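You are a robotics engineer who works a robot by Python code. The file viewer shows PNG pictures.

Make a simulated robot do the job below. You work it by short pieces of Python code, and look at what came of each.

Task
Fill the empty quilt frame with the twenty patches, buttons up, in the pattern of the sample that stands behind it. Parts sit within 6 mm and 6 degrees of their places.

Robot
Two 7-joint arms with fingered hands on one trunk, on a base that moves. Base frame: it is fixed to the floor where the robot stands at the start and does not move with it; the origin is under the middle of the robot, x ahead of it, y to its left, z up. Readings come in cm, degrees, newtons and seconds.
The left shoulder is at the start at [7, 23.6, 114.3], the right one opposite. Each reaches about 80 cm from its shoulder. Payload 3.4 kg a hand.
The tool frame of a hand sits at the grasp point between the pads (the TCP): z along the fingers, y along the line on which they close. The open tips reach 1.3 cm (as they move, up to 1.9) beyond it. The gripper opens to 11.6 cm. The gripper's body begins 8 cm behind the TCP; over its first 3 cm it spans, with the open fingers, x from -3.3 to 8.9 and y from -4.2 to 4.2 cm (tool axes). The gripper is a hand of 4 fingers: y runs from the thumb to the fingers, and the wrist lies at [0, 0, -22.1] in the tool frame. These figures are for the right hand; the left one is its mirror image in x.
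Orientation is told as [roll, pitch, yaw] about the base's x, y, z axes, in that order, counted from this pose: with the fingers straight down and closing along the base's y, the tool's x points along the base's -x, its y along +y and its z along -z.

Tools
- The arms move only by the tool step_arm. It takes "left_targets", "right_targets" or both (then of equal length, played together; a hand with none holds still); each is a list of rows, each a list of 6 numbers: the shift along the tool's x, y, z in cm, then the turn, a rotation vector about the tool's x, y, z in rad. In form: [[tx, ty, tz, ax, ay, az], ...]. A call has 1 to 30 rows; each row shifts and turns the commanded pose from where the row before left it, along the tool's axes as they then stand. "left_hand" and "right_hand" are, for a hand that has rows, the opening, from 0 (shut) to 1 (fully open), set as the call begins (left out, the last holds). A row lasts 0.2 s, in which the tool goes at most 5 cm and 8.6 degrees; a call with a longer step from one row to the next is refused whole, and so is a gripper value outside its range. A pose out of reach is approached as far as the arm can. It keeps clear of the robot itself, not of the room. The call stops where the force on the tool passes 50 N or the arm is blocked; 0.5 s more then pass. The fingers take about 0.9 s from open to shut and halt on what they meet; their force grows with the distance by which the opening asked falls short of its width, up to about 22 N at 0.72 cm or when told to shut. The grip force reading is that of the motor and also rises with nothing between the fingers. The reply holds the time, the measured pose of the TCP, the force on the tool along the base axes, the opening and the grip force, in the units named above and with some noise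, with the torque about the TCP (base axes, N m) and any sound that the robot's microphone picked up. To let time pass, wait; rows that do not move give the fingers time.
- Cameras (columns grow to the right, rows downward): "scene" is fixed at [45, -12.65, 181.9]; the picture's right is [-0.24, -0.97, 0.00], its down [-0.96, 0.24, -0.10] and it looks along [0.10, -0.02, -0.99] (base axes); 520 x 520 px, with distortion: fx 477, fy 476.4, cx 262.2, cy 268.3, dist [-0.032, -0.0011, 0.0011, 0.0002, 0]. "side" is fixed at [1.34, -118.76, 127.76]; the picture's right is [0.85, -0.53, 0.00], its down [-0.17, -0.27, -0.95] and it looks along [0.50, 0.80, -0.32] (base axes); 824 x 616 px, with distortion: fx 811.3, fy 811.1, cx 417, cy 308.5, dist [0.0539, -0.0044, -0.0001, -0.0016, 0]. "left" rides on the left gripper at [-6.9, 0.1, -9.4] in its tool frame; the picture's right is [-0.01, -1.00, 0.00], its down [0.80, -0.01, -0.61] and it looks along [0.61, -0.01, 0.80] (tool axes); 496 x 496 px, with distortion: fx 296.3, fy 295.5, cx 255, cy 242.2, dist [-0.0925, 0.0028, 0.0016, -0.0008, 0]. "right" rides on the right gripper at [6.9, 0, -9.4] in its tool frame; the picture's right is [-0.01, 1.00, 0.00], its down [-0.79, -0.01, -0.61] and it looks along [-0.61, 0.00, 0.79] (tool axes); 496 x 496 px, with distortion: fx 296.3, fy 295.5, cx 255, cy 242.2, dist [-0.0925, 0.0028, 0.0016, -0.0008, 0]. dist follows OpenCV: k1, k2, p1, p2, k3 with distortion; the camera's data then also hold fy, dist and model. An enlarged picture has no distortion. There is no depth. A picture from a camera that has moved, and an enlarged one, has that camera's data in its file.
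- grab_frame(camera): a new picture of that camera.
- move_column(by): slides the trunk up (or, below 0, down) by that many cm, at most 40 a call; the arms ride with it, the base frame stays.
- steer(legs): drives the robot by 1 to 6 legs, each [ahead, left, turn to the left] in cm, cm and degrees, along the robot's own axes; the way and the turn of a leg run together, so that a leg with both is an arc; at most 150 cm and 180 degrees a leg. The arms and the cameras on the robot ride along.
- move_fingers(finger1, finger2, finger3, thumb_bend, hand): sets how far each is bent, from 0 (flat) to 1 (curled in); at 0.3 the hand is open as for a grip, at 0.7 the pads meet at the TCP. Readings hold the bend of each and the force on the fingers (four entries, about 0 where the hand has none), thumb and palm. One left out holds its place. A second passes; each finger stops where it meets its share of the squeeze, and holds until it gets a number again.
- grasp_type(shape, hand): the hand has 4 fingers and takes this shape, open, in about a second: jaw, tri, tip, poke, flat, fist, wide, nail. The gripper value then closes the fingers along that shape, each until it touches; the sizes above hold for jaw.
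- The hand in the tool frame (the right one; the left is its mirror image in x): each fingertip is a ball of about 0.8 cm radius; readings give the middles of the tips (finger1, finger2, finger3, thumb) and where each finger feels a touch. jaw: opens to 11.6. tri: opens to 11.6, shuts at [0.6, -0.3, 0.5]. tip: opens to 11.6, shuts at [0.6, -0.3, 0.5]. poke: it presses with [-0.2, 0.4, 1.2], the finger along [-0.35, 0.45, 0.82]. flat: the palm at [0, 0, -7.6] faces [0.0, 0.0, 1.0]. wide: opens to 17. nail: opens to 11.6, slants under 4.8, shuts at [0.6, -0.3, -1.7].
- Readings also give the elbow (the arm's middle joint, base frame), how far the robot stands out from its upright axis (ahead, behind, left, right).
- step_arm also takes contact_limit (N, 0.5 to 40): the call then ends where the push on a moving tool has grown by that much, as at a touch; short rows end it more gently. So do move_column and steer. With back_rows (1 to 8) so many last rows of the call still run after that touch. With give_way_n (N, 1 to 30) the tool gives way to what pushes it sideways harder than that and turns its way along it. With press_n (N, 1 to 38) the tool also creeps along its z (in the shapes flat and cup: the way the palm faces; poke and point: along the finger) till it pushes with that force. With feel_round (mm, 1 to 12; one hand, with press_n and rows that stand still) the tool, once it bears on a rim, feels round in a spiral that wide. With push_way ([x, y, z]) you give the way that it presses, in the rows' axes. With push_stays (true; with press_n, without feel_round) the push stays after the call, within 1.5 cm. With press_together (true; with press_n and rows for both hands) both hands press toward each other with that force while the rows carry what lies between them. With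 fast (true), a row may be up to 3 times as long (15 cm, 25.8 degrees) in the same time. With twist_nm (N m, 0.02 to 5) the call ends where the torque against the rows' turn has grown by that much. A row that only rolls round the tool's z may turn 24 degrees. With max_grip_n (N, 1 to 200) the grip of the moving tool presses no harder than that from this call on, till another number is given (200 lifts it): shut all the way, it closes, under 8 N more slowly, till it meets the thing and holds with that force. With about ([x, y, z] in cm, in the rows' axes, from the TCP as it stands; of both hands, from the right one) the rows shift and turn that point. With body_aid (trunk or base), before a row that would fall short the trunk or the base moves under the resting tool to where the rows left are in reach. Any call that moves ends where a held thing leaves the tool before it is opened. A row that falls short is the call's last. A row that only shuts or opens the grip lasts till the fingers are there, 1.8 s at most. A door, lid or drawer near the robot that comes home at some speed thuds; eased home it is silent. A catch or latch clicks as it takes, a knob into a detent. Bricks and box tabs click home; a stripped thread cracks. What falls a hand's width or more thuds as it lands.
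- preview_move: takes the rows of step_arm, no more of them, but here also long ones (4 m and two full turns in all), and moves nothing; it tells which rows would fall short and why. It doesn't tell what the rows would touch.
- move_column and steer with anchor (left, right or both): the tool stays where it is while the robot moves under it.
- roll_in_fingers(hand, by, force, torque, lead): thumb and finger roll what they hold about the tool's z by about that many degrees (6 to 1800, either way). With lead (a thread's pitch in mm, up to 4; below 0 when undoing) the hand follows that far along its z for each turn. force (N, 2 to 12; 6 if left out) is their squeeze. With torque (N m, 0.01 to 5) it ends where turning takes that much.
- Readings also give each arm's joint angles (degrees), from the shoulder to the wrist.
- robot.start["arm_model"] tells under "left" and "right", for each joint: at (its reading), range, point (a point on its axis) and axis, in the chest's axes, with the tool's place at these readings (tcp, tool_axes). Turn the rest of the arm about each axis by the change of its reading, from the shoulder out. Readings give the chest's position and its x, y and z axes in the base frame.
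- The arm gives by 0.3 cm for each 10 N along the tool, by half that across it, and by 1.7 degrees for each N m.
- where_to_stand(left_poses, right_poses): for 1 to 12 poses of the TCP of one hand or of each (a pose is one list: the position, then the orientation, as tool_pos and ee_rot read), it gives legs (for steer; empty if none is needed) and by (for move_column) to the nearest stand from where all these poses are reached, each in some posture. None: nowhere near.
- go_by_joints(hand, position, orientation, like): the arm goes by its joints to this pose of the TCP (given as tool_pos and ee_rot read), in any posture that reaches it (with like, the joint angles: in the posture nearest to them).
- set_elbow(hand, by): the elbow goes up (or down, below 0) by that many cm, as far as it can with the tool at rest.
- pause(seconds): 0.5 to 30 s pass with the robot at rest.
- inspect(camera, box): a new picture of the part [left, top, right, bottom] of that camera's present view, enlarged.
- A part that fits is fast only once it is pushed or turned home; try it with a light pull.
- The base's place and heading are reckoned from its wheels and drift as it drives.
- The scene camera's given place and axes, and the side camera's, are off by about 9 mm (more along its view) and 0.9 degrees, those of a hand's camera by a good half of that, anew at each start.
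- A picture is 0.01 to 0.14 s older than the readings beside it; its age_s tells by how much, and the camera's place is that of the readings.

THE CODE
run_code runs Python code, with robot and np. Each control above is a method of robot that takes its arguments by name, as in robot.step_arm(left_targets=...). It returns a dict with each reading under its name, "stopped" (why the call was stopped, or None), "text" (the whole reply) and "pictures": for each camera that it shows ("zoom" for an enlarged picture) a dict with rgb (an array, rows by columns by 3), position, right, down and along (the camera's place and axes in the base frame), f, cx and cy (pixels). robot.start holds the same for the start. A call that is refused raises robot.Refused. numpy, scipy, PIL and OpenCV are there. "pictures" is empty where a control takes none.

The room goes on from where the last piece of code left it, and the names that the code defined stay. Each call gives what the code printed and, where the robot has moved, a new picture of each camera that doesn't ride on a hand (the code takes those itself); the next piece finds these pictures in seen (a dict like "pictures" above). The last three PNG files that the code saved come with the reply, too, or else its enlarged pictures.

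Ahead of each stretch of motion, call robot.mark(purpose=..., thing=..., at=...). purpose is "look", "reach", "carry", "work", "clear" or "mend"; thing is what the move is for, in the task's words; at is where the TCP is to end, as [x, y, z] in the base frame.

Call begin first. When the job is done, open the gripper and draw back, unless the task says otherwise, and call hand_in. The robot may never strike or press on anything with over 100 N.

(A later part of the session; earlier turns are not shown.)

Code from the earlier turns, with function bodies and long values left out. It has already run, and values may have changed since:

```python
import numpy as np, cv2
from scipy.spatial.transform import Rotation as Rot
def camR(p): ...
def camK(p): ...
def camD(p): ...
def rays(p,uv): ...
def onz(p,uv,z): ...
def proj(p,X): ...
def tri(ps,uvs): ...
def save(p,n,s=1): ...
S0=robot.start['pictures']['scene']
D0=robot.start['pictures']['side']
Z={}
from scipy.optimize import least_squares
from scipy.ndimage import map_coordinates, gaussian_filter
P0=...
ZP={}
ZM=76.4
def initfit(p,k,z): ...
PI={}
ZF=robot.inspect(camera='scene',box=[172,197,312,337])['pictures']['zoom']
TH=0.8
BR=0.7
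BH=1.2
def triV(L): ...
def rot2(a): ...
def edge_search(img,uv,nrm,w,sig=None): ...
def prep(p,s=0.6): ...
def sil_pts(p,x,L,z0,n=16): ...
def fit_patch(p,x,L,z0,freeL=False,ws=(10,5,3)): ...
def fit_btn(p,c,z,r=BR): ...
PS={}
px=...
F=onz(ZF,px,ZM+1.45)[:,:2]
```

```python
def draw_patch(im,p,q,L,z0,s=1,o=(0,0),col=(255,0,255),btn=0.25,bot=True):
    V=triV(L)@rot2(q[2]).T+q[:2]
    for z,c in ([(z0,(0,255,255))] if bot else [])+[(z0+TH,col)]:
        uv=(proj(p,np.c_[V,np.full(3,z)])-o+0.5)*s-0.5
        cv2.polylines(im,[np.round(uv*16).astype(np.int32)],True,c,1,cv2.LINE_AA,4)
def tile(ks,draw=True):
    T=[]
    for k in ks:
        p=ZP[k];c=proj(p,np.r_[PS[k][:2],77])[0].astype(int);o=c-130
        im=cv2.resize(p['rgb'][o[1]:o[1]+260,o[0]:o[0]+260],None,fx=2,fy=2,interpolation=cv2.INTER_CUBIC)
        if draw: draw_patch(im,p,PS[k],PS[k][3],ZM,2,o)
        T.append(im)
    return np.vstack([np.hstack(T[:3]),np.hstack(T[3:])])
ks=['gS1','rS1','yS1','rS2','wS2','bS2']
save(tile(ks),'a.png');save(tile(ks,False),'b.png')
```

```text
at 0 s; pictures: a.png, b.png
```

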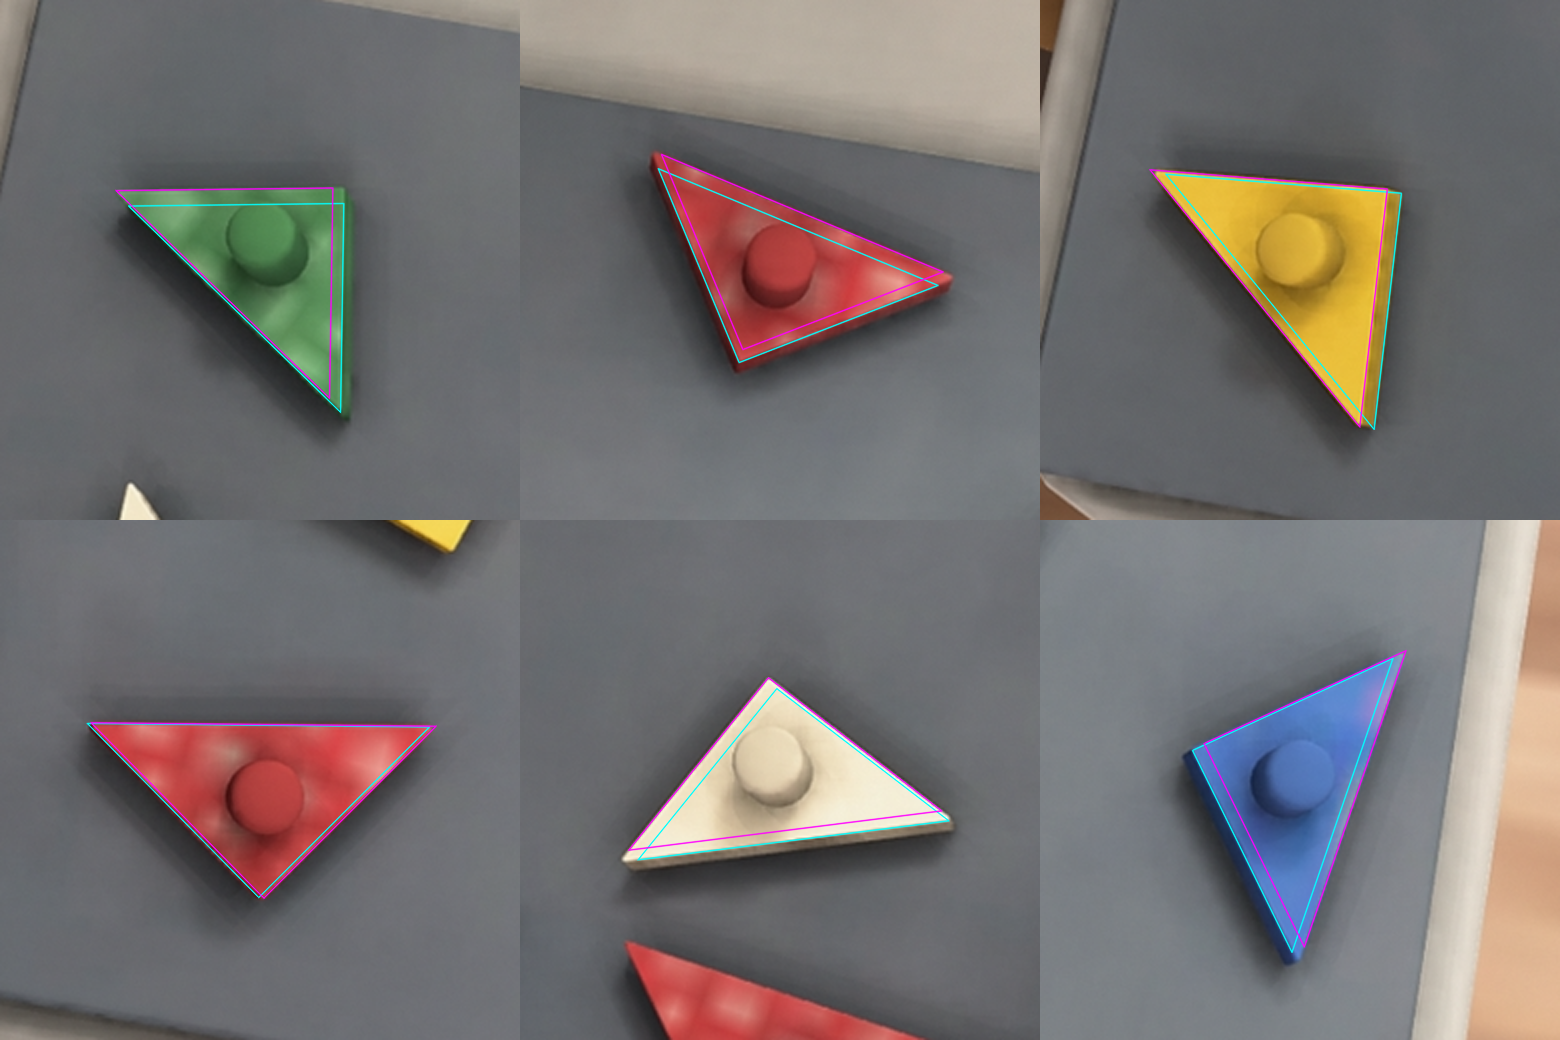

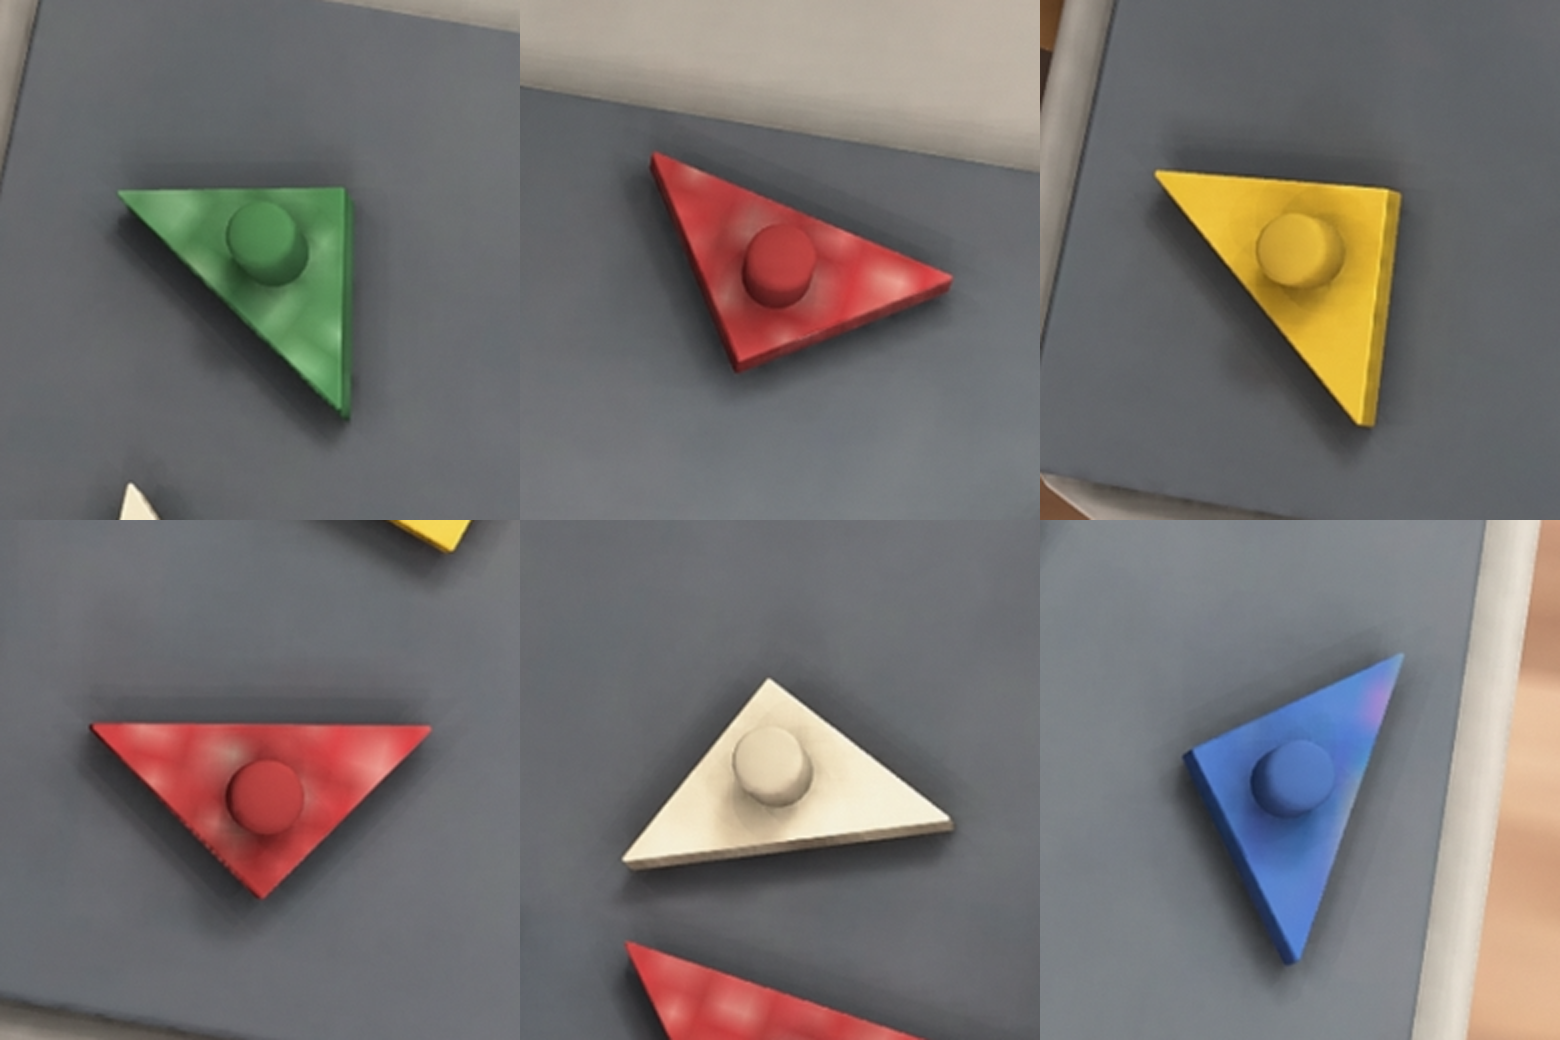

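```python
def top_pts(x,L,z,n=16,t0=.08):
    V=triV(L)@rot2(x[2]).T+x[:2];out=[];dirs=[];t=np.linspace(t0,1-t0,n)
    for i in range(3):
        a,b=V[i],V[(i+1)%3];d=(b-a)/np.linalg.norm(b-a)
        out.append(np.c_[a+t[:,None]*(b-a),np.full(n,z)]);dirs.append(np.tile(np.r_[d,0],(n,1)))
    return np.vstack(out),np.vstack(dirs)
def fit_top(p,x,L,z,freeL=False,ws=(10,5,3),img=None):
    img=prep(p) if img is None else img;q=np.r_[x[:3],L]
    for w in ws:
        X,Dd=top_pts(q[:3],q[3],z);uv=proj(p,X);t=proj(p,X+0.05*Dd)-uv;t/=np.linalg.norm(t,axis=1,keepdims=True);nr=np.c_[t[:,1],-t[:,0]]
        e,st=edge_search(img,uv,nr,w);ok=st>8
        def res(y): return (((proj(p,top_pts(y[:3],y[3] if freeL else L,z)[0])-e)*nr).sum(1))[ok]
        s=least_squares(res,q if freeL else q[:3],loss='soft_l1',f_scale=0.5);q=s.x if freeL else np.r_[s.x,L]
    return q,np.sqrt(np.mean(s.fun**2))
for k in P0:
    q,r=fit_top(ZP[k],PI[k] if k!='wS4' else PS[k],4.45 if k[1]=='S' else 6.35,ZM+TH,True,(8,4,3));PS[k]=q
    b=fit_btn(ZP[k],q[:2]+rot2(q[2])@[0.25 if k[1]=='S' else 0.35,0],ZM+TH+BH,0.66)
    print(k,q,round(r,2),'btn',rot2(-q[2])@(b[:2]-q[:2]),round(b[2],2))
```

```text
gS1 [ 90.58   7.2  -58.38   4.48] 0.2 btn [ 0.24 -0.07] 0.65
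wS1 [ 83.72  10.56 110.14   4.54] 0.09 btn [0.29 0.06] 0.66
wS2 [75.    1.66 -6.77  4.49] 0.07 btn [ 0.21 -0.01] 0.66
yS1 [ 62.74  20.64 -63.73   4.49] 0.1 btn [ 0.28 -0.04] 0.66
gS2 [ 61.44  11.21 165.71   4.51] 0.25 btn [0.26 0.01] 0.65
rS1 [ 76.61 -31.28 142.58   4.5 ] 0.21 btn [ 0.33 -0.02] 0.65
bS1 [  71.95  -21.47 -112.3     4.48] 0.09 btn [ 0.28 -0.04] 0.62
wS3 [ 68.65 -26.68  66.37   4.51] 0.06 btn [0.28 0.04] 0.67
bS2 [ 53.45 -46.44  55.6    4.49] 0.09 btn [0.31 0.02] 0.61
wS4 [ 45.77 -40.47 -59.47   4.52] 0.07 btn [0.21 0.  ] 0.66
yS2 [  39.76  -36.41 -175.78    4.59] 0.27 btn [ 0.24 -0.04] 0.64
rS2 [ 42.48 -24.85 165.39   4.53] 0.28 btn [ 0.26 -0.02] 0.65
bL1 [ 84.31  -3.72 107.48   6.37] 0.07 btn [0.4  0.04] 0.65
yL1 [ 79.   -15.77   3.87   6.39] 0.07 btn [0.32 0.04] 0.65
bL2 [71.3  11.25 55.63  6.36] 0.09 btn [0.32 0.02] 0.66
rL1 [ 69.16   2.22 147.34   6.38] 0.16 btn [0.4  0.02] 0.66
gL1 [ 66.43 -32.83  76.59   6.38] 0.12 btn [0.41 0.03] 0.65
rL2 [ 68.68 -44.52 178.81   6.4 ] 0.12 btn [ 0.31 -0.  ] 0.69
gL2 [ 58.34 -38.99  39.26   6.42] 0.11 btn [0.39 0.05] 0.65
yL2 [  48.74  -29.29 -179.14    6.43] 0.09 btn [ 0.38 -0.05] 0.64
at 0 s; pictures: none, as the robot has not moved
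```

```python
d1=(F[0]-F[3])+(F[1]-F[2]);d2=(F[0]-F[1])+(F[3]-F[2])
HA=np.degrees((np.arctan2(d1[1],d1[0])+np.arctan2(d2[1],d2[0])-np.pi/2)/2);print('frame heading',HA)
def uv_(X):
    X=np.array(X,float);Y=X.copy();Y[...,:2]=X[...,:2]@rot2(HA);return Y
def xy_(X):
    X=np.array(X,float);Y=X.copy();Y[...,:2]=X[...,:2]@rot2(HA).T;return Y
print('frame centre',uv_(F[:4].mean(0)))
for k in PS: print(k,uv_(PS[k][:2]),round(PS[k][2]-HA))
za=robot.inspect(camera='scene',box=[260,0,420,130])['pictures']['zoom'];zc=robot.inspect(camera='side',box=[570,200,820,450])['pictures']['zoom']
for n,a,b in [('top R back',(472,128),(588,221)),('top R front',(474,100),(604,183)),('top L back',(70,149),(336,99)),('stand NR',(402,358),(464,553)),('stand NL',(76,374),(237,398)),('card R',(463,116),(554,135)),('card L',(117,133),(336,57))]:
    X,e=tri([za,zc],[a,b]);print(n,X,uv_(X),e)
print('stand FR',uv_(onz(zc,[(725,503)],76.6)),'sample bottom R front',uv_(onz(zc,[(714,488)],77.4)))
X,e=tri([S0,D0],[(25,375),(170,470)]);print('dress form hub',uv_(X),e)
X,e=tri([S0,D0],[(104,331),(252,488)]);print('dress form foot',uv_(X),e)
for z in(0,10,20): print(z,uv_(onz(D0,[(170,470)],z)),uv_(onz(S0,[(25,375)],z)))
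for z in(60,70,80,90,100,110): print(z,'shelf',uv_(onz(S0,[(0,240),(70,258)],z)).ravel(),uv_(onz(D0,[(330,172)],z)))
save(robot.inspect(camera='side',box=[0,0,420,315])['pictures']['zoom'],'a.png')
save(robot.inspect(camera='scene',box=[0,0,300,300])['pictures']['zoom'],'b.png',2)
```

```text
frame heading -23.869525535099637
frame centre [56.58 12.71]
gS1 [79.92 43.24] -35
wS1 [72.28 43.53] 134
wS2 [67.91 31.87] 17
yS1 [49.02 44.26] -40
gS2 [51.65 35.11] 190
rS1 [82.71  2.4 ] 166
bS1 [74.48  9.48] -88
wS3 [73.58  3.38] 90
bS2 [ 67.67 -20.84] 79
wS4 [ 58.23 -18.48] -36
yS2 [ 51.09 -17.21] -152
rS2 [48.9  -5.54] 189
bL1 [78.61 30.71] 131
yL1 [78.62 17.55] 28
bL2 [60.65 39.14] 80
rL1 [62.34 30.01] 171
gL1 [74.03 -3.14] 100
rL2 [ 80.82 -12.92] 203
gL2 [ 69.13 -12.05] 63
yL2 [56.42 -7.06] -155
top R back [ 91.56 -53.33  94.96] [105.31 -11.72  94.96] [0.18, 0.18]
top R front [ 92.4  -53.21  96.84] [106.03 -11.27  96.84] [0.37, 0.37]
top L back [ 96.15 -29.62  95.86] [99.91 11.83 95.86] [0.71, 0.71]
stand NR [ 85.86 -52.36  76.09] [ 99.71 -13.13  76.09] [0.12, 0.12]
stand NL [ 90.39 -29.2   76.3 ] [94.47  9.87 76.3 ] [0.18, 0.18]
card R [ 90.29 -51.2   99.34] [103.28 -10.29  99.34] [0.43, 0.43]
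card L [ 94.07 -31.6   99.4 ] [98.81  9.17 99.4 ] [0.41, 0.41]
stand FR [[117.43 -10.06  76.6 ]] sample bottom R front [[116.88  -9.62  77.4 ]]
dress form hub [13.45 80.93 22.34] [0.56, 0.56]
dress form foot [34.23 55.11 30.77] [0.71, 0.71]
0 [[  5.15 121.08   0.  ]] [[ 9.5  91.35  0.  ]]
10 [[  8.6  103.14  10.  ]] [[11.52 86.69 10.  ]]
20 [[12.06 85.21 20.  ]] [[13.54 82.03 20.  ]]
60 shelf [54.36 77.57 60.   52.85 58.29 60.  ] [[ 62.91 305.53  60.  ]]
70 shelf [53.7  71.75 70.   52.31 54.05 70.  ] [[ 60.9 244.5  70. ]]
80 shelf [53.04 65.93 80.   51.77 49.81 80.  ] [[ 58.89 183.46  80.  ]]
90 shelf [52.37 60.11 90.   51.23 45.58 90.  ] [[ 56.88 122.42  90.  ]]
100 shelf [ 51.71  54.29 100.    50.69  41.34 100.  ] [[ 54.87  61.38 100.  ]]
110 shelf [ 51.04  48.48 110.    50.15  37.1  110.  ] [[ 52.85   0.34 110.  ]]
at 0 s; pictures: a.png, b.png
```

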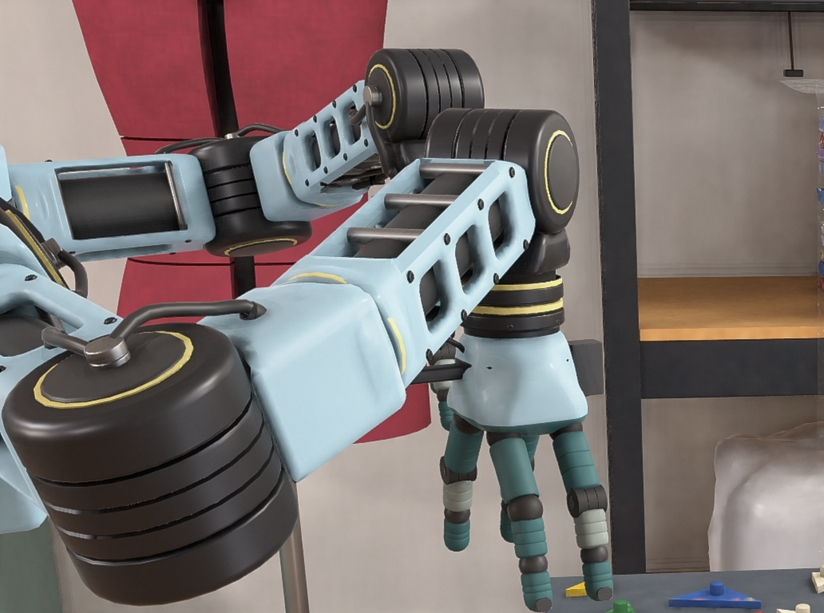

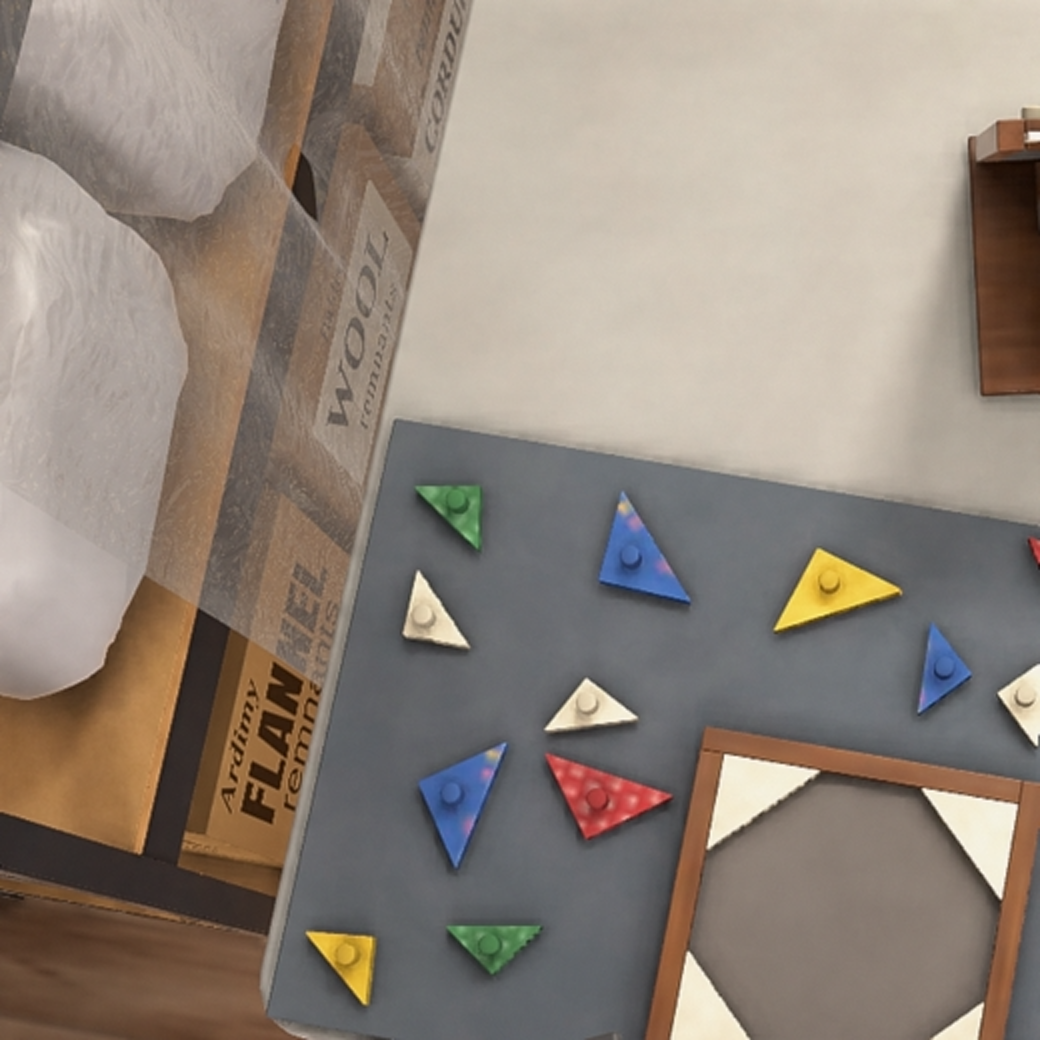

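```python
R0=np.diag([-1.,1,-1])
def Rof(e): return Rot.from_euler('xyz',e,degrees=True).as_matrix()@R0
def eof(R): return Rot.from_matrix(R@R0.T).as_euler('xyz',degrees=True)
def Ryaw(a): return Rof([0,0,a])
ST=robot.start
def pose(h,r=None):
    r=r or ST; return np.array(r[h+'_tool_pos'],float),Rof(r[h+'_ee_rot'])
def rows_of(p0,Ra,seq):
    rows=[]
    for p,R in seq:
        rows.append([float(v) for v in np.r_[Ra.T@(p-p0),Rot.from_matrix(Ra.T@R).as_rotvec()]]);p0,Ra=p,R
    return rows
def prev(h,seq):
    r=robot.preview_move(**{h+'_targets':rows_of(*pose(h),seq)});return r
r=prev('left',[(np.array([26,10,79.]),Ryaw(0))]);print(r)
print(robot.where_to_stand(left_poses=[[*xy_([u,v,78.6]),0,0,HA] for u,v in[(80,43),(78.6,17.5),(49,44),(48.5,13),(50,8),(63,8)]],right_poses=[[*xy_([u,v,78.6]),0,0,HA+180] for u,v in[(82.7,2.4),(81,-13),(49,-5.5),(48.5,13),(50,17),(63,17)]]))
```

```text
{'stopped': None, 'text': 'every row is in reach\nleft fingertips at the last pose, as now bent (base frame): [[27.9, 16.7, 78.5], [24.1, 16.7, 78.5], [24.1, 3.5, 78.5], [27.9, 3.5, 78.5]]', 'every row is in reach': '', 'left fingertips at the last pose, as now bent (base frame)': [[27.9, 16.7, 78.5], [24.1, 16.7, 78.5], [24.1, 3.5, 78.5], [27.9, 3.5, 78.5]], 'pictures': {}}
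{'stopped': None, 'text': 'legs: [[30.0, -7.5, 0.0], [0.0, 0.0, -15.0]]\nby: 10.0', 'legs': [[30.0, -7.5, 0.0], [0.0, 0.0, -15.0]], 'by': 10.0, 'pictures': {}}
at 0 s; pictures: scene, side
```

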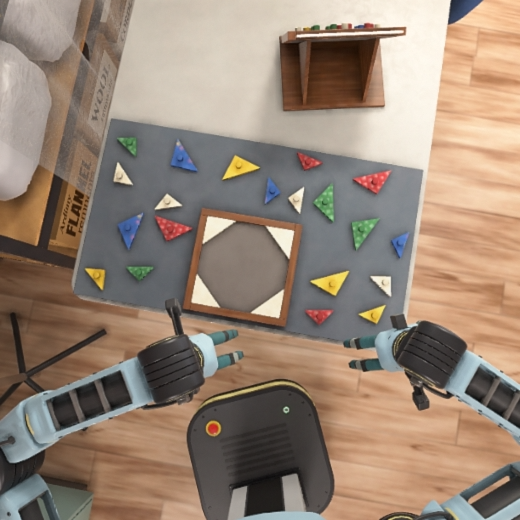

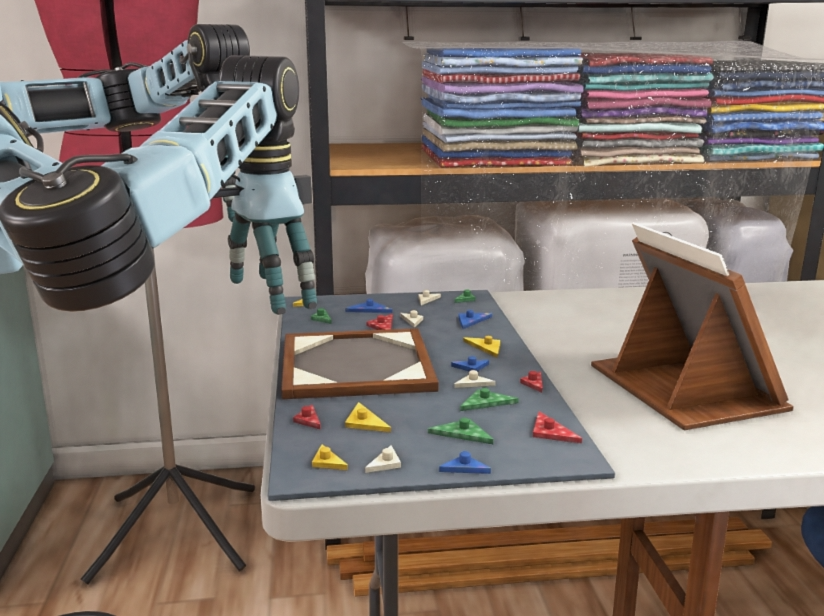

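```python
def short(r): return ' | '.join(l for l in r['text'].split('\n') if 'fingertips' not in l)[:330]
u0,v0=24,12.7
def via(h,p,yaw,y0):
    p0,_=pose(h)
    return [(p0+(p+[0,0,5]-p0)*t,Ryaw(y0+(yaw-y0)*t)) for t in(1/3,2/3,1)]+[(p,Ryaw(yaw))]
for h,pts,yaws in [('left',[(48.5,13),(50.5,8.5),(49,44.3),(78.6,17.5),(80,43),(63,8.5)],[-150,-90,0,90]),('right',[(48.5,13),(49,-5.5),(82.7,2.4),(81,-13)],[90,180,270,330])]:
    for u,v in pts:
        for y in yaws:
            print(h,u,v,y,short(prev(h,via(h,np.array([u-u0,v-v0,78.6]),y,0))))
```

```text
left 48.5 13 -150 every row is in reach
left 48.5 13 -90 every row is in reach
left 48.5 13 0 every row is in reach
left 48.5 13 90 every row is in reach
left 50.5 8.5 -150 every row is in reach
left 50.5 8.5 -90 every row is in reach
left 50.5 8.5 0 every row is in reach
left 50.5 8.5 90 every row is in reach
left 49 44.3 -150 left hand would fall short: row 3, 4 (row 3: joint 4 at its end (1 is at the shoulder); short by 12.8 cm and 48.0 degrees; another posture of the arm reaches the last pose; with body_aid the robot looks for a place from which the rows are in reach)
left 49 44.3 -90 left hand would fall short: row 3, 4 (row 3: joint 4 at its end (1 is at the shoulder); short by 13.2 cm and 29.0 degrees; another posture of the arm reaches the last pose; with body_aid the robot looks for a place from which the rows are in reach)
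left 49 44.3 0 left hand would fall short: row 3, 4 (row 3: joint 4 at its end (1 is at the shoulder); short by 12.9 cm and 0.0 degrees; another posture of the arm reaches the last pose; with body_aid the robot looks for a place from which the rows are in reach)
left 49 44.3 90 left hand would fall short: row 3, 4 (row 3: joint 4 at its end (1 is at the shoulder); short by 13.2 cm and 29.0 degrees; another posture of the arm reaches the last pose; with body_aid the robot looks for a place from which the rows are in reach)
left 78.6 17.5 -150 left hand would fall short: row 3, 4 (row 3: joint 7 at its end (1 is at the shoulder); short by 1.8 cm and 12.0 degrees; another posture of the arm reaches the last pose; with body_aid the robot looks for a place from which the rows are in reach)
left 78.6 17.5 -90 every row is in reach
left 78.6 17.5 0 every row is in reach
left 78.6 17.5 90 every row is in reach
left 80 43 -150 left hand would fall short: row 3, 4 (row 3: joint 7 at its end (1 is at the shoulder); short by 7.2 cm and 28.0 degrees; another posture of the arm reaches the last pose; with body_aid the robot looks for a place from which the rows are in reach)
left 80 43 -90 every row is in reach
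left 80 43 0 every row is in reach
left 80 43 90 every row is in reach
left 63 8.5 -150 every row is in reach
left 63 8.5 -90 every row is in reach
left 63 8.5 0 every row is in reach
left 63 8.5 90 every row is in reach
right 48.5 13 90 every row is in reach
right 48.5 13 180 every row is in reach
right 48.5 13 270 every row is in reach
right 48.5 13 330 every row is in reach
right 49 -5.5 90 right hand would fall short: row 2, 3, 4 (row 2: joint 4 at its end (1 is at the shoulder); short by 5.4 cm and 21.0 degrees; the last pose is in reach with the trunk moved by 5.0 cm; with body_aid the robot looks for a place from which the rows are in reach)
right 49 -5.5 180 right hand would fall short: row 2, 3, 4 (row 2: joint 4 at its end (1 is at the shoulder); short by 5.2 cm and 40.0 degrees; the last pose is in reach with the trunk moved by 5.0 cm; with body_aid the robot looks for a place from which the rows are in reach)
right 49 -5.5 270 right hand would fall short: row 2, 3, 4 (row 2: joint 4 at its end (1 is at the shoulder); short by 5.2 cm and 60.0 degrees; the last pose is in reach with the trunk moved by 5.0 cm; with body_aid the robot looks for a place from which the rows are in reach)
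right 49 -5.5 330 right hand would fall short: row 2, 3, 4 (row 2: joint 4 at its end (1 is at the shoulder); short by 5.2 cm and 74.0 degrees; the last pose is in reach with the trunk moved by 5.0 cm; with body_aid the robot looks for a place from which the rows are in reach)
right 82.7 2.4 90 every row is in reach
right 82.7 2.4 180 every row is in reach
right 82.7 2.4 270 every row is in reach
right 82.7 2.4 330 right hand would fall short: row 3, 4 (row 3: joint 7 at its end (1 is at the shoulder); short by 2.6 cm and 23.0 degrees; another posture of the arm reaches the last pose; with body_aid the robot looks for a place from which the rows are in reach)
right 81 -13 90 every row is in reach
right 81 -13 180 every row is in reach
right 81 -13 270 every row is in reach
right 81 -13 330 right hand would fall short: row 3, 4 (row 3: joint 7 at its end (1 is at the shoulder); short by 2.8 cm and 33.0 degrees; another posture of the arm reaches the last pose; with body_aid the robot looks for a place from which the rows are in reach)
at 0 s; pictures: scene, side
```

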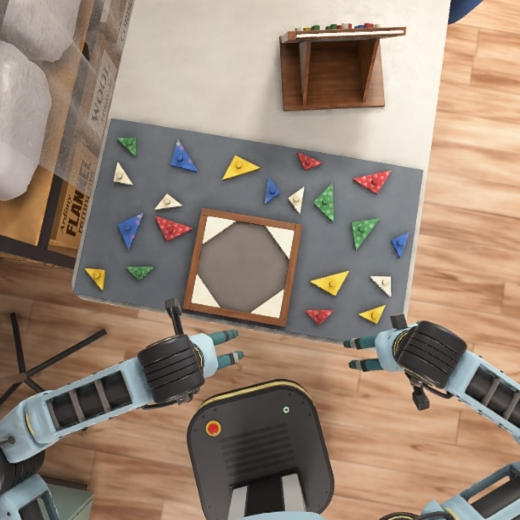

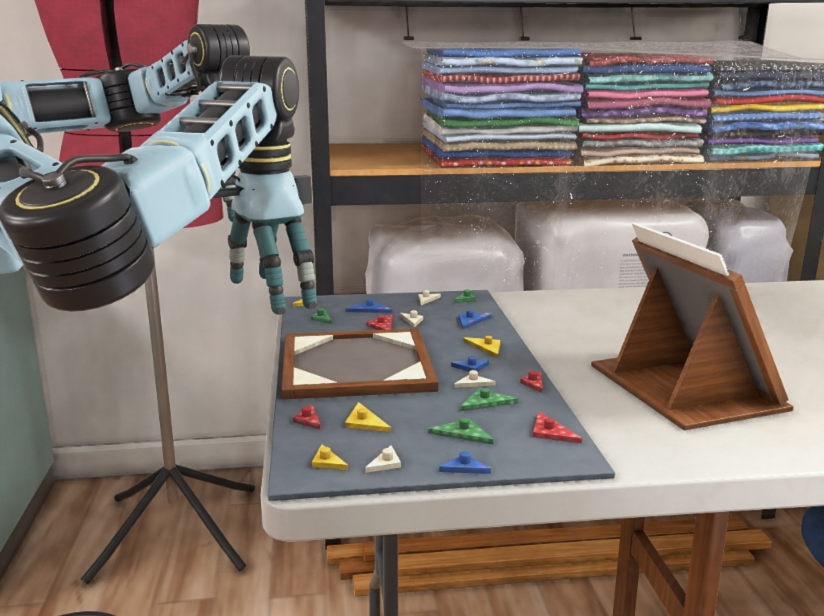

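```python
AM=robot.start['arm_model']
def fk(h,q):
    m=AM[h];T=np.eye(4);pts=[]
    for i in range(7):
        a=np.array(m['axis'][i]);a/=np.linalg.norm(a);p=np.array(m['point'][i]);pts.append((T@np.r_[p,1])[:3])
        R=Rot.from_rotvec(a*np.radians(q[i]-m['at'][i])).as_matrix();Ti=np.eye(4);Ti[:3,:3]=R;Ti[:3,3]=p-R@p;T=T@Ti
    return (T@np.r_[m['tcp'],1])[:3],T[:3,:3]@np.array(m['tool_axes']).T,np.array(pts)
for h in('left','right'):
  for j4 in(2,15,30,45,120,135,140,144):
    q=list(AM[h]['at']);q[3]=j4;_,_,pts=fk(h,q);print(h,j4,round(np.linalg.norm(pts[5]-pts[1]),1),end='; ')
  print()
LH=['gS1','wS1','wS2','yS1','gS2','bL1','yL1','bL2','rL1'];RH=[k for k in P0 if k not in LH]
def dist(k,h,u0,v0,dz,hd=0,hov=0):
    s=np.r_[np.array([u0,v0])+rot2(hd)@[6.9,23.6 if h=='left' else -23.6],114.3+dz];return np.linalg.norm(np.r_[uv_(PS[k][:2]),78.6+22.1+hov]-s)
best=[]
for u0 in np.arange(18,31,1.):
  for v0 in np.arange(6,22,1.):
    for dz in np.arange(0,16,2.):
      for hd in(-8,-4,0,4,8):
        mx=max(dist(k,'left' if k in LH else 'right',u0,v0,dz,hd) for k in P0);mn=min(dist(k,'left' if k in LH else 'right',u0,v0,dz,hd,3.5) for k in P0)
        best.append((min(57.9-mx,(mn-21.5)*0.7),u0,v0,dz,hd,round(mx,1),round(mn,1)))
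best.sort(reverse=True)
for b in best[:12]:print(np.array(b))
print([np.array(b) for b in best if b[4]==0][:5])
```

```text
left 2 57.8; left 15 58.0; left 30 57.2; left 45 55.5; left 120 33.9; left 135 27.5; left 140 25.3; left 144 23.5; 
right 2 57.8; right 15 58.0; right 30 57.2; right 45 55.5; right 120 33.9; right 135 27.5; right 140 25.3; right 144 23.5; 
[ 3.59 30.   11.   14.    4.   54.3  27.  ]
[ 3.56 30.   10.   14.    4.   54.3  27.3 ]
[ 3.3 30.  15.  14.   0.  54.6 27.1]
[ 3.27 30.    9.   14.    4.   54.6  27.4 ]
[ 3.26 30.   12.   14.    4.   54.6  26.8 ]
[ 3.23 29.    9.   12.    4.   54.5  26.1 ]
[ 3.23 30.   11.   12.    0.   54.6  26.1 ]
[ 3.23 30.   16.   14.    0.   54.7  27.  ]
[ 3.13 29.   10.   12.    4.   54.2  26.  ]
[ 3.12 29.   14.   12.    0.   54.7  26.  ]
[ 3.12 29.    8.   12.    4.   54.8  26.  ]
[ 3.09 30.   14.   14.    0.   54.8  27.2 ]
[array([ 3.3, 30. , 15. , 14. ,  0. , 54.6, 27.1]), array([ 3.23, 30.  , 11.  , 12.  ,  0.  , 54.6 , 26.1 ]), array([ 3.23, 30.  , 16.  , 14.  ,  0.  , 54.7 , 27.  ]), array([ 3.12, 29.  , 14.  , 12.  ,  0.  , 54.7 , 26.  ]), array([ 3.09, 30.  , 14.  , 14.  ,  0.  , 54.8 , 27.2 ])]
at 0 s; pictures: none, as the robot has not moved
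```

```python
u0,v0,dz=26,13,9
def via(h,p,yaw,y0):
    p0,_=pose(h);m=np.array([36,p[1],p[2]+4])
    return [(p0+(m-p0)*t,Ryaw(y0+(yaw-y0)*t)) for t in(1/3,2/3,1)]+[(p+[0,0,4],Ryaw(yaw)),(p,Ryaw(yaw))]
for h,pts,yaws in [('left',[(48,13),(50.5,8),(49,44.3),(51.6,35),(78.6,17.5),(80,43)],[-170,-100,0,90,140]),('right',[(48,13),(50.5,18),(49,-5.5),(51,-17.2),(82.7,2.4),(81,-13)],[40,90,180,270,340])]:
    for u,v in pts:
        print(h,u,v,[(y,short(prev(h,via(h,np.array([u-u0,v-v0,78.6-dz]),y,0))).replace('every row is in reach','ok').replace(' hand would fall short','')[:75]) for y in yaws])
```

```text
left 48 13 [(-170, 'ok'), (-100, 'ok'), (0, 'ok'), (90, 'ok'), (140, 'ok')]
left 50.5 8 [(-170, 'ok'), (-100, 'ok'), (0, 'ok'), (90, 'ok'), (140, 'ok')]
left 49 44.3 [(-170, 'left: row 3, 4, 5 (row 3: joint 3, 7 at its end (1 is at the shoulder); sho'), (-100, 'ok'), (0, 'ok'), (90, 'ok'), (140, 'ok')]
left 51.6 35 [(-170, 'left: row 3, 4 (row 3: joint 3, 7 at its end (1 is at the shoulder); short '), (-100, 'ok'), (0, 'ok'), (90, 'ok'), (140, 'ok')]
left 78.6 17.5 [(-170, 'left: row 4, 5 (row 4: joint 7 at its end (1 is at the shoulder); short by '), (-100, 'ok'), (0, 'ok'), (90, 'ok'), (140, 'ok')]
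left 80 43 [(-170, 'left: row 3, 4, 5 (row 3: joint 3, 7 at its end (1 is at the shoulder); sho'), (-100, 'ok'), (0, 'ok'), (90, 'ok'), (140, 'ok')]
right 48 13 [(40, 'right: row 3, 4 (row 3: the arm would meet the other arm; short by 12.9 cm '), (90, 'right: row 3, 4 (row 3: the arm would meet the other arm; short by 12.6 cm '), (180, 'right: row 3, 4 (row 3: the arm would meet the other arm; short by 12.4 cm '), (270, 'right: row 3, 4 (row 3: the arm would meet the other arm; short by 12.7 cm '), (340, 'right: row 3, 4 (row 3: the arm would meet the other arm; short by 12.7 cm ')]
right 50.5 18 [(40, 'right: row 2, 3, 4 (row 2: the arm would meet the other arm; short by 2.5 c'), (90, 'right: row 2, 3, 4 (row 2: the arm would meet the other arm; short by 2.5 c'), (180, 'right: row 2, 3, 4 (row 2: the arm would meet the other arm; short by 2.5 c'), (270, 'right: row 2, 3, 4 (row 2: the arm would meet the other arm; short by 2.4 c'), (340, 'right: row 2, 3, 4 (row 2: the arm would meet the other arm; short by 2.4 c')]
right 49 -5.5 [(40, 'ok'), (90, 'ok'), (180, 'ok'), (270, 'ok'), (340, 'ok')]
right 51 -17.2 [(40, 'ok'), (90, 'ok'), (180, 'ok'), (270, 'ok'), (340, 'right: row 3, 4, 5 (row 3: joint 3, 7 at its end (1 is at the shoulder); sh')]
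right 82.7 2.4 [(40, 'ok'), (90, 'ok'), (180, 'ok'), (270, 'ok'), (340, 'right: row 4, 5 (row 4: joint 7 at its end (1 is at the shoulder); short by')]
right 81 -13 [(40, 'ok'), (90, 'ok'), (180, 'ok'), (270, 'ok'), (340, 'right: row 3, 4, 5 (row 3: joint 3, 7 at its end (1 is at the shoulder); sh')]
at 0 s; pictures: scene, side
```

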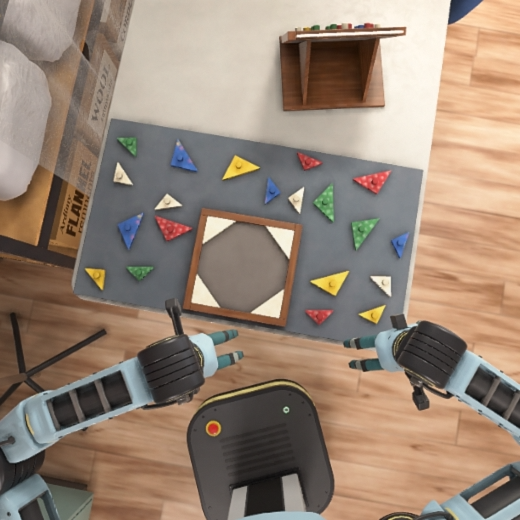

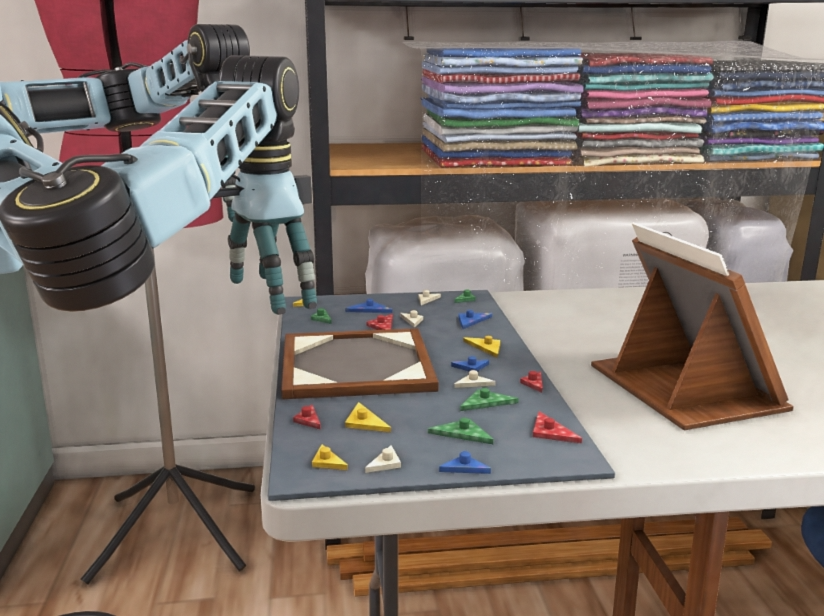

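```python
d=xy_([26.,13.])-np.array([0.25,-0.04]);th=HA-0.1
v=rot2(-th/2-0.1)@d/np.sinc(np.radians(th/2)/np.pi)
print(d,v)
robot.mark(purpose='reach',thing='the quilt frame and the patches',at=[float(x) for x in np.r_[xy_([26+41,13-0.5]),110.8]])
ST=robot.steer(legs=[[float(v[0]),float(v[1]),float(th)]]);print(ST['stopped'],ST['robot x, y, heading'])
ST=robot.move_column(by=9);print(ST['text'])
```

```text
[28.79  1.41] [28.08  7.36]
None [28.94, 1.64, -23.8]
t: 4.4
left_tool_pos: [66.57, -15.56, 110.76]
left_ee_rot: [0.2, 0.1, -23.7]
left_ft_force: [-0.1, -0.2, 0.1]
left_ft_torque: [0.0, 0.0, 0.01]
left_finger_gap: 11.62
left_gripper_force: 0.0
left_shape: jaw
left_bend: [0.3, 0.3, 0.3, 0.3]
left_finger forces: [0.0, 0.0, 0.0, 0.0, 0.0, 0.0]
left_fingertips: [[-1.89, 6.57, 0.52], [1.87, 6.61, 0.48], [1.86, -6.68, 0.51], [-1.88, -6.6, 0.54]]
left_joint angles: [89.8, 14.8, -72.8, 96.8, -88.1, 107.1, -7.8]
left_elbow: [71.56, 13.07, 124.13]
right_tool_pos: [47.59, -42.34, 107.76]
right_ee_rot: [0.0, 0.2, -23.8]
right_ft_force: [0.1, 0.1, 0.2]
right_ft_torque: [0.02, -0.02, 0.01]
right_finger_gap: 11.6
right_gripper_force: 0.1
right_shape: jaw
right_bend: [0.3, 0.3, 0.3, 0.3]
right_finger forces: [0.0, 0.0, 0.0, 0.0, 0.0, 0.0]
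right_fingertips: [[1.93, 6.61, 0.52], [-1.86, 6.6, 0.56], [-1.93, -6.59, 0.45], [1.88, -6.6, 0.42]]
right_joint angles: [25.8, 81.1, -9.0, 130.6, -85.0, 108.2, 134.1]
right_elbow: [19.48, -49.47, 120.15]
trunk travel left (down, up): [-74.0, 20.0]
robot x, y, heading: [28.95, 1.63, -23.8]
stands out: [50.7, 26.3, 34.0, 57.8]
chest position: [29.43, 1.1, 123.38]
chest axes: [[0.9155, -0.4022, -0.0024], [0.4022, 0.9155, 0.0014], [0.0017, -0.0022, 1.0]]
at 4 s; pictures: scene, side
```

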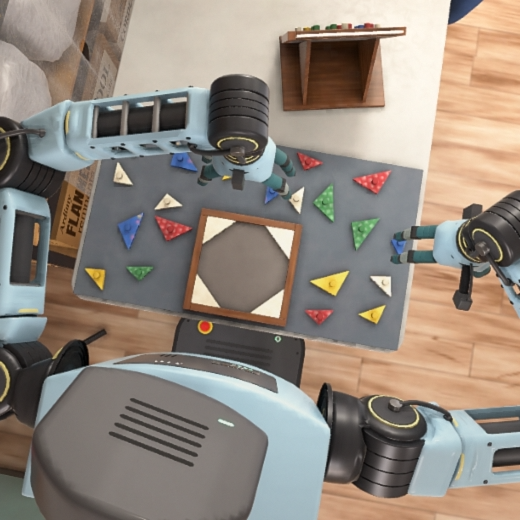

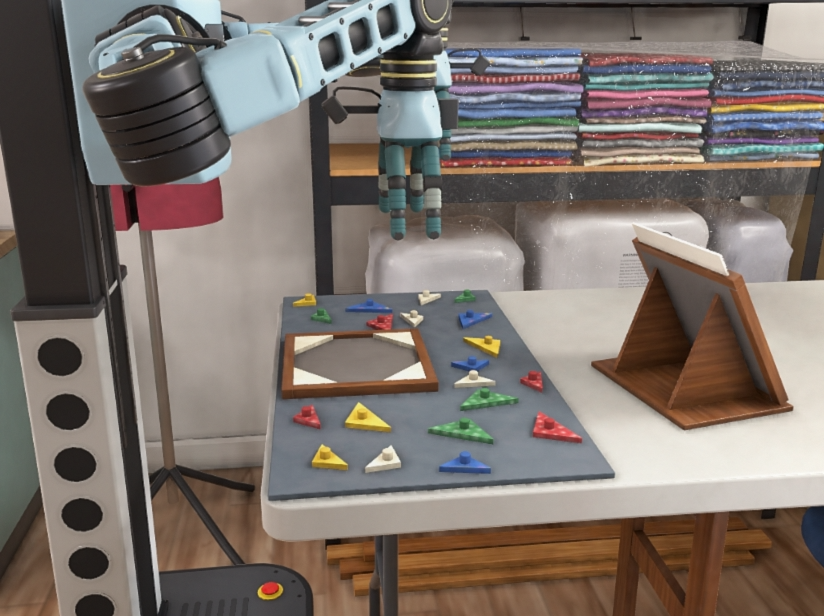

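```python
gl=robot.grab_frame(camera='left');gr=robot.grab_frame(camera='right');print(gl.keys(),gl['text'])
save(np.hstack([gl['pictures']['left']['rgb'],gr['pictures']['right']['rgb']]),'a.png',1.5)
for h,g in(('left',gl),('right',gr)):
    p=g['pictures'][h];P,R=pose(h);print(h,R.T@(p['position']-P),(camR(p)@R).round(4).tolist(),p['position'].tolist(),camR(p).tolist())
    for i in range(3): q=robot.grab_frame(camera=h)['pictures'][h];print(q['position'].tolist(),q['along'].tolist())
n=np.array([.844,.19,.5]);fc=np.array([108.9,.5,87.1]);sh=np.array([33,36.6,123.4]);out=[]
for az in np.arange(-30,11,5):
  for el in np.arange(-10,40,5):
    dd=np.array([np.cos(np.radians(el))*np.cos(np.radians(az)),np.cos(np.radians(el))*np.sin(np.radians(az)),np.sin(np.radians(el))]);c=sh+70.5*dd;w=c-fc
    out.append((np.degrees(np.arcsin(w@n/np.linalg.norm(w))),az,el,np.linalg.norm(w),*c))
out.sort(reverse=True);print(np.array(out[:12]))
```

```text
dict_keys(['stopped', 'text', 'taken', 'pictures']) taken
left [-6.93 -0.01 -9.46] [[-0.0084, -0.9999, -0.0008], [0.7959, -0.0063, -0.6053], [0.6053, -0.0057, 0.7959]] [72.91, -18.39, 120.21] [[-0.3942, -0.919, -0.0027], [-0.7312, 0.3118, 0.6067], [-0.5567, 0.2412, -0.7949]]
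[72.91, -18.39, 120.21] [-0.5567, 0.2412, -0.7949]
[72.91, -18.39, 120.21] [-0.5567, 0.2412, -0.7949]
[72.91, -18.39, 120.21] [-0.5567, 0.2412, -0.7949]
right [ 6.92 -0.11 -9.44] [[-0.007, 0.9999, -0.0035], [-0.7942, -0.0077, -0.6076], [-0.6077, -0.0014, 0.7942]] [41.24, -39.66, 117.22] [[0.4099, 0.9121, 0.0035], [0.7255, -0.3284, 0.6048], [0.5529, -0.2454, -0.7963]]
[41.24, -39.66, 117.22] [0.5529, -0.2454, -0.7963]
[41.24, -39.66, 117.22] [0.5529, -0.2454, -0.7963]
[41.24, -39.66, 117.22] [0.5529, -0.2454, -0.7963]
[[ 25.    -5.    10.    57.49 102.16  30.55 135.64]
 [ 24.96   0.    10.    60.84 102.43  36.6  135.64]
 [ 24.76  -5.     5.    52.3  102.96  30.48 129.54]
 [ 24.72   0.    15.    65.87 101.1   36.6  141.65]
 [ 24.64  -5.    15.    62.85 100.84  30.66 141.65]
 [ 24.58   0.     5.    56.01 103.23  36.6  129.54]
 [ 24.29   5.    10.    64.64 102.16  42.65 135.64]
 [ 24.28 -10.    10.    54.69 101.37  24.54 135.64]
 [ 24.23   5.    15.    69.33 100.84  42.54 141.65]
 [ 24.1  -10.     5.    49.18 102.16  24.4  129.54]
 [ 24.02   0.    20.    71.04  99.25  36.6  147.51]
 [ 23.87 -10.    15.    60.35 100.06  24.77 141.65]]
at 4 s; pictures: a.png
```

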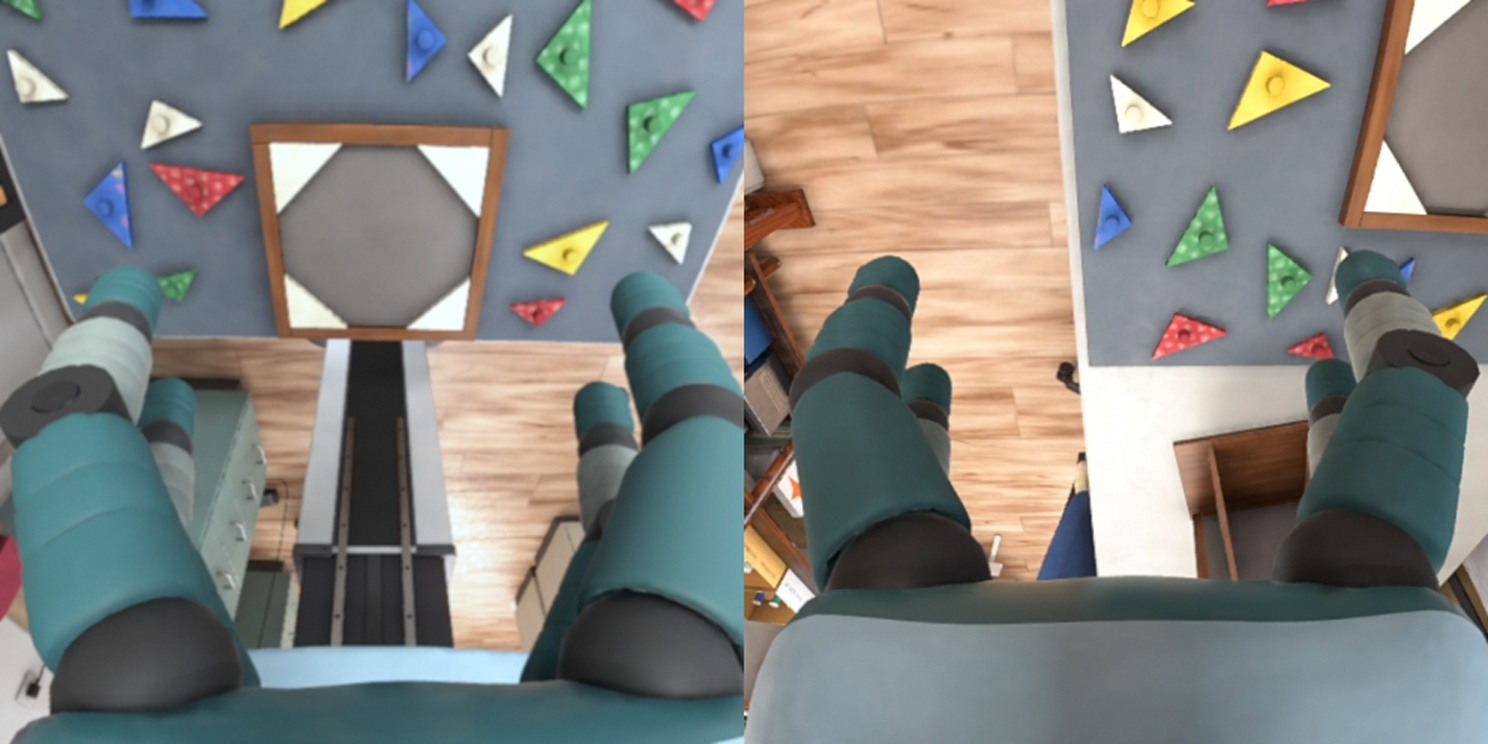

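```python
VIEWS=[]
def tiles(h,boxes=None):
    full=robot.grab_frame(camera=h)['pictures'][h]
    boxes=boxes or [[x,y,x+200,y+200] for y in(0,148) for x in(0,148,296)]
    V=dict(h=h,full=full,z=[robot.inspect(camera=h,box=b)['pictures']['zoom'] for b in boxes]);VIEWS.append(V);return V
tiles('left');tiles('right')
MOB={'left':[],'right':[]}
def note_mount(r,h):
    if h in r.get('pictures',{}):
        p=r['pictures'][h];P,R=pose(h,r);MOB[h].append((R.T@(p['position']-P),R.T@camR(p).T))
for h in MOB: note_mount(robot.start,h)
def path(p0,Ra,p1,Rb,n=None,sp=4.5,ang=8.0):
    rv=Rot.from_matrix(Ra.T@Rb).as_rotvec()
    n=n or int(max(1,np.ceil(np.linalg.norm(p1-p0)/sp),np.ceil(np.degrees(np.linalg.norm(rv))/ang)))
    return [(p0+(p1-p0)*t,Ra@Rot.from_rotvec(rv*t).as_matrix()) for t in np.arange(1,n+1)/n]
Rl=Rot.from_euler('z',HA-14,degrees=True).as_matrix()@Rot.from_euler('y',-68,degrees=True).as_matrix()@R0
cam=xy_([101.2,29.5,134.]);Pl=cam-Rl@np.array([-6.9,0.1,-9.4])
print(Pl,eof(Rl),np.linalg.norm(Pl-Rl@[0,0,22.1]-xy_(sh)))
seq=path(*pose('left'),Pl,Rl);print(len(seq),short(prev('left',seq)))
pp=dict(gl['pictures']['left']);pp['position']=cam;M=MOB['left'][0][1];pp['right'],pp['down'],pp['along']=(Rl@M).T
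print(proj(pp,xy_([[106,-11,97],[117,-10,77],[101,11,97],[112,12,77]])))
```

```text
[109.26 -17.82 124.08] [  0.   -68.   -37.87] 55.10329351300537
10 every row is in reach
[[514.51 289.37]
 [412.96 279.9 ]
 [402.03 370.52]
 [326.73 328.45]]
at 4 s; pictures: scene, side, 163_zoom.png, 164_zoom.png, 165_zoom.png
```

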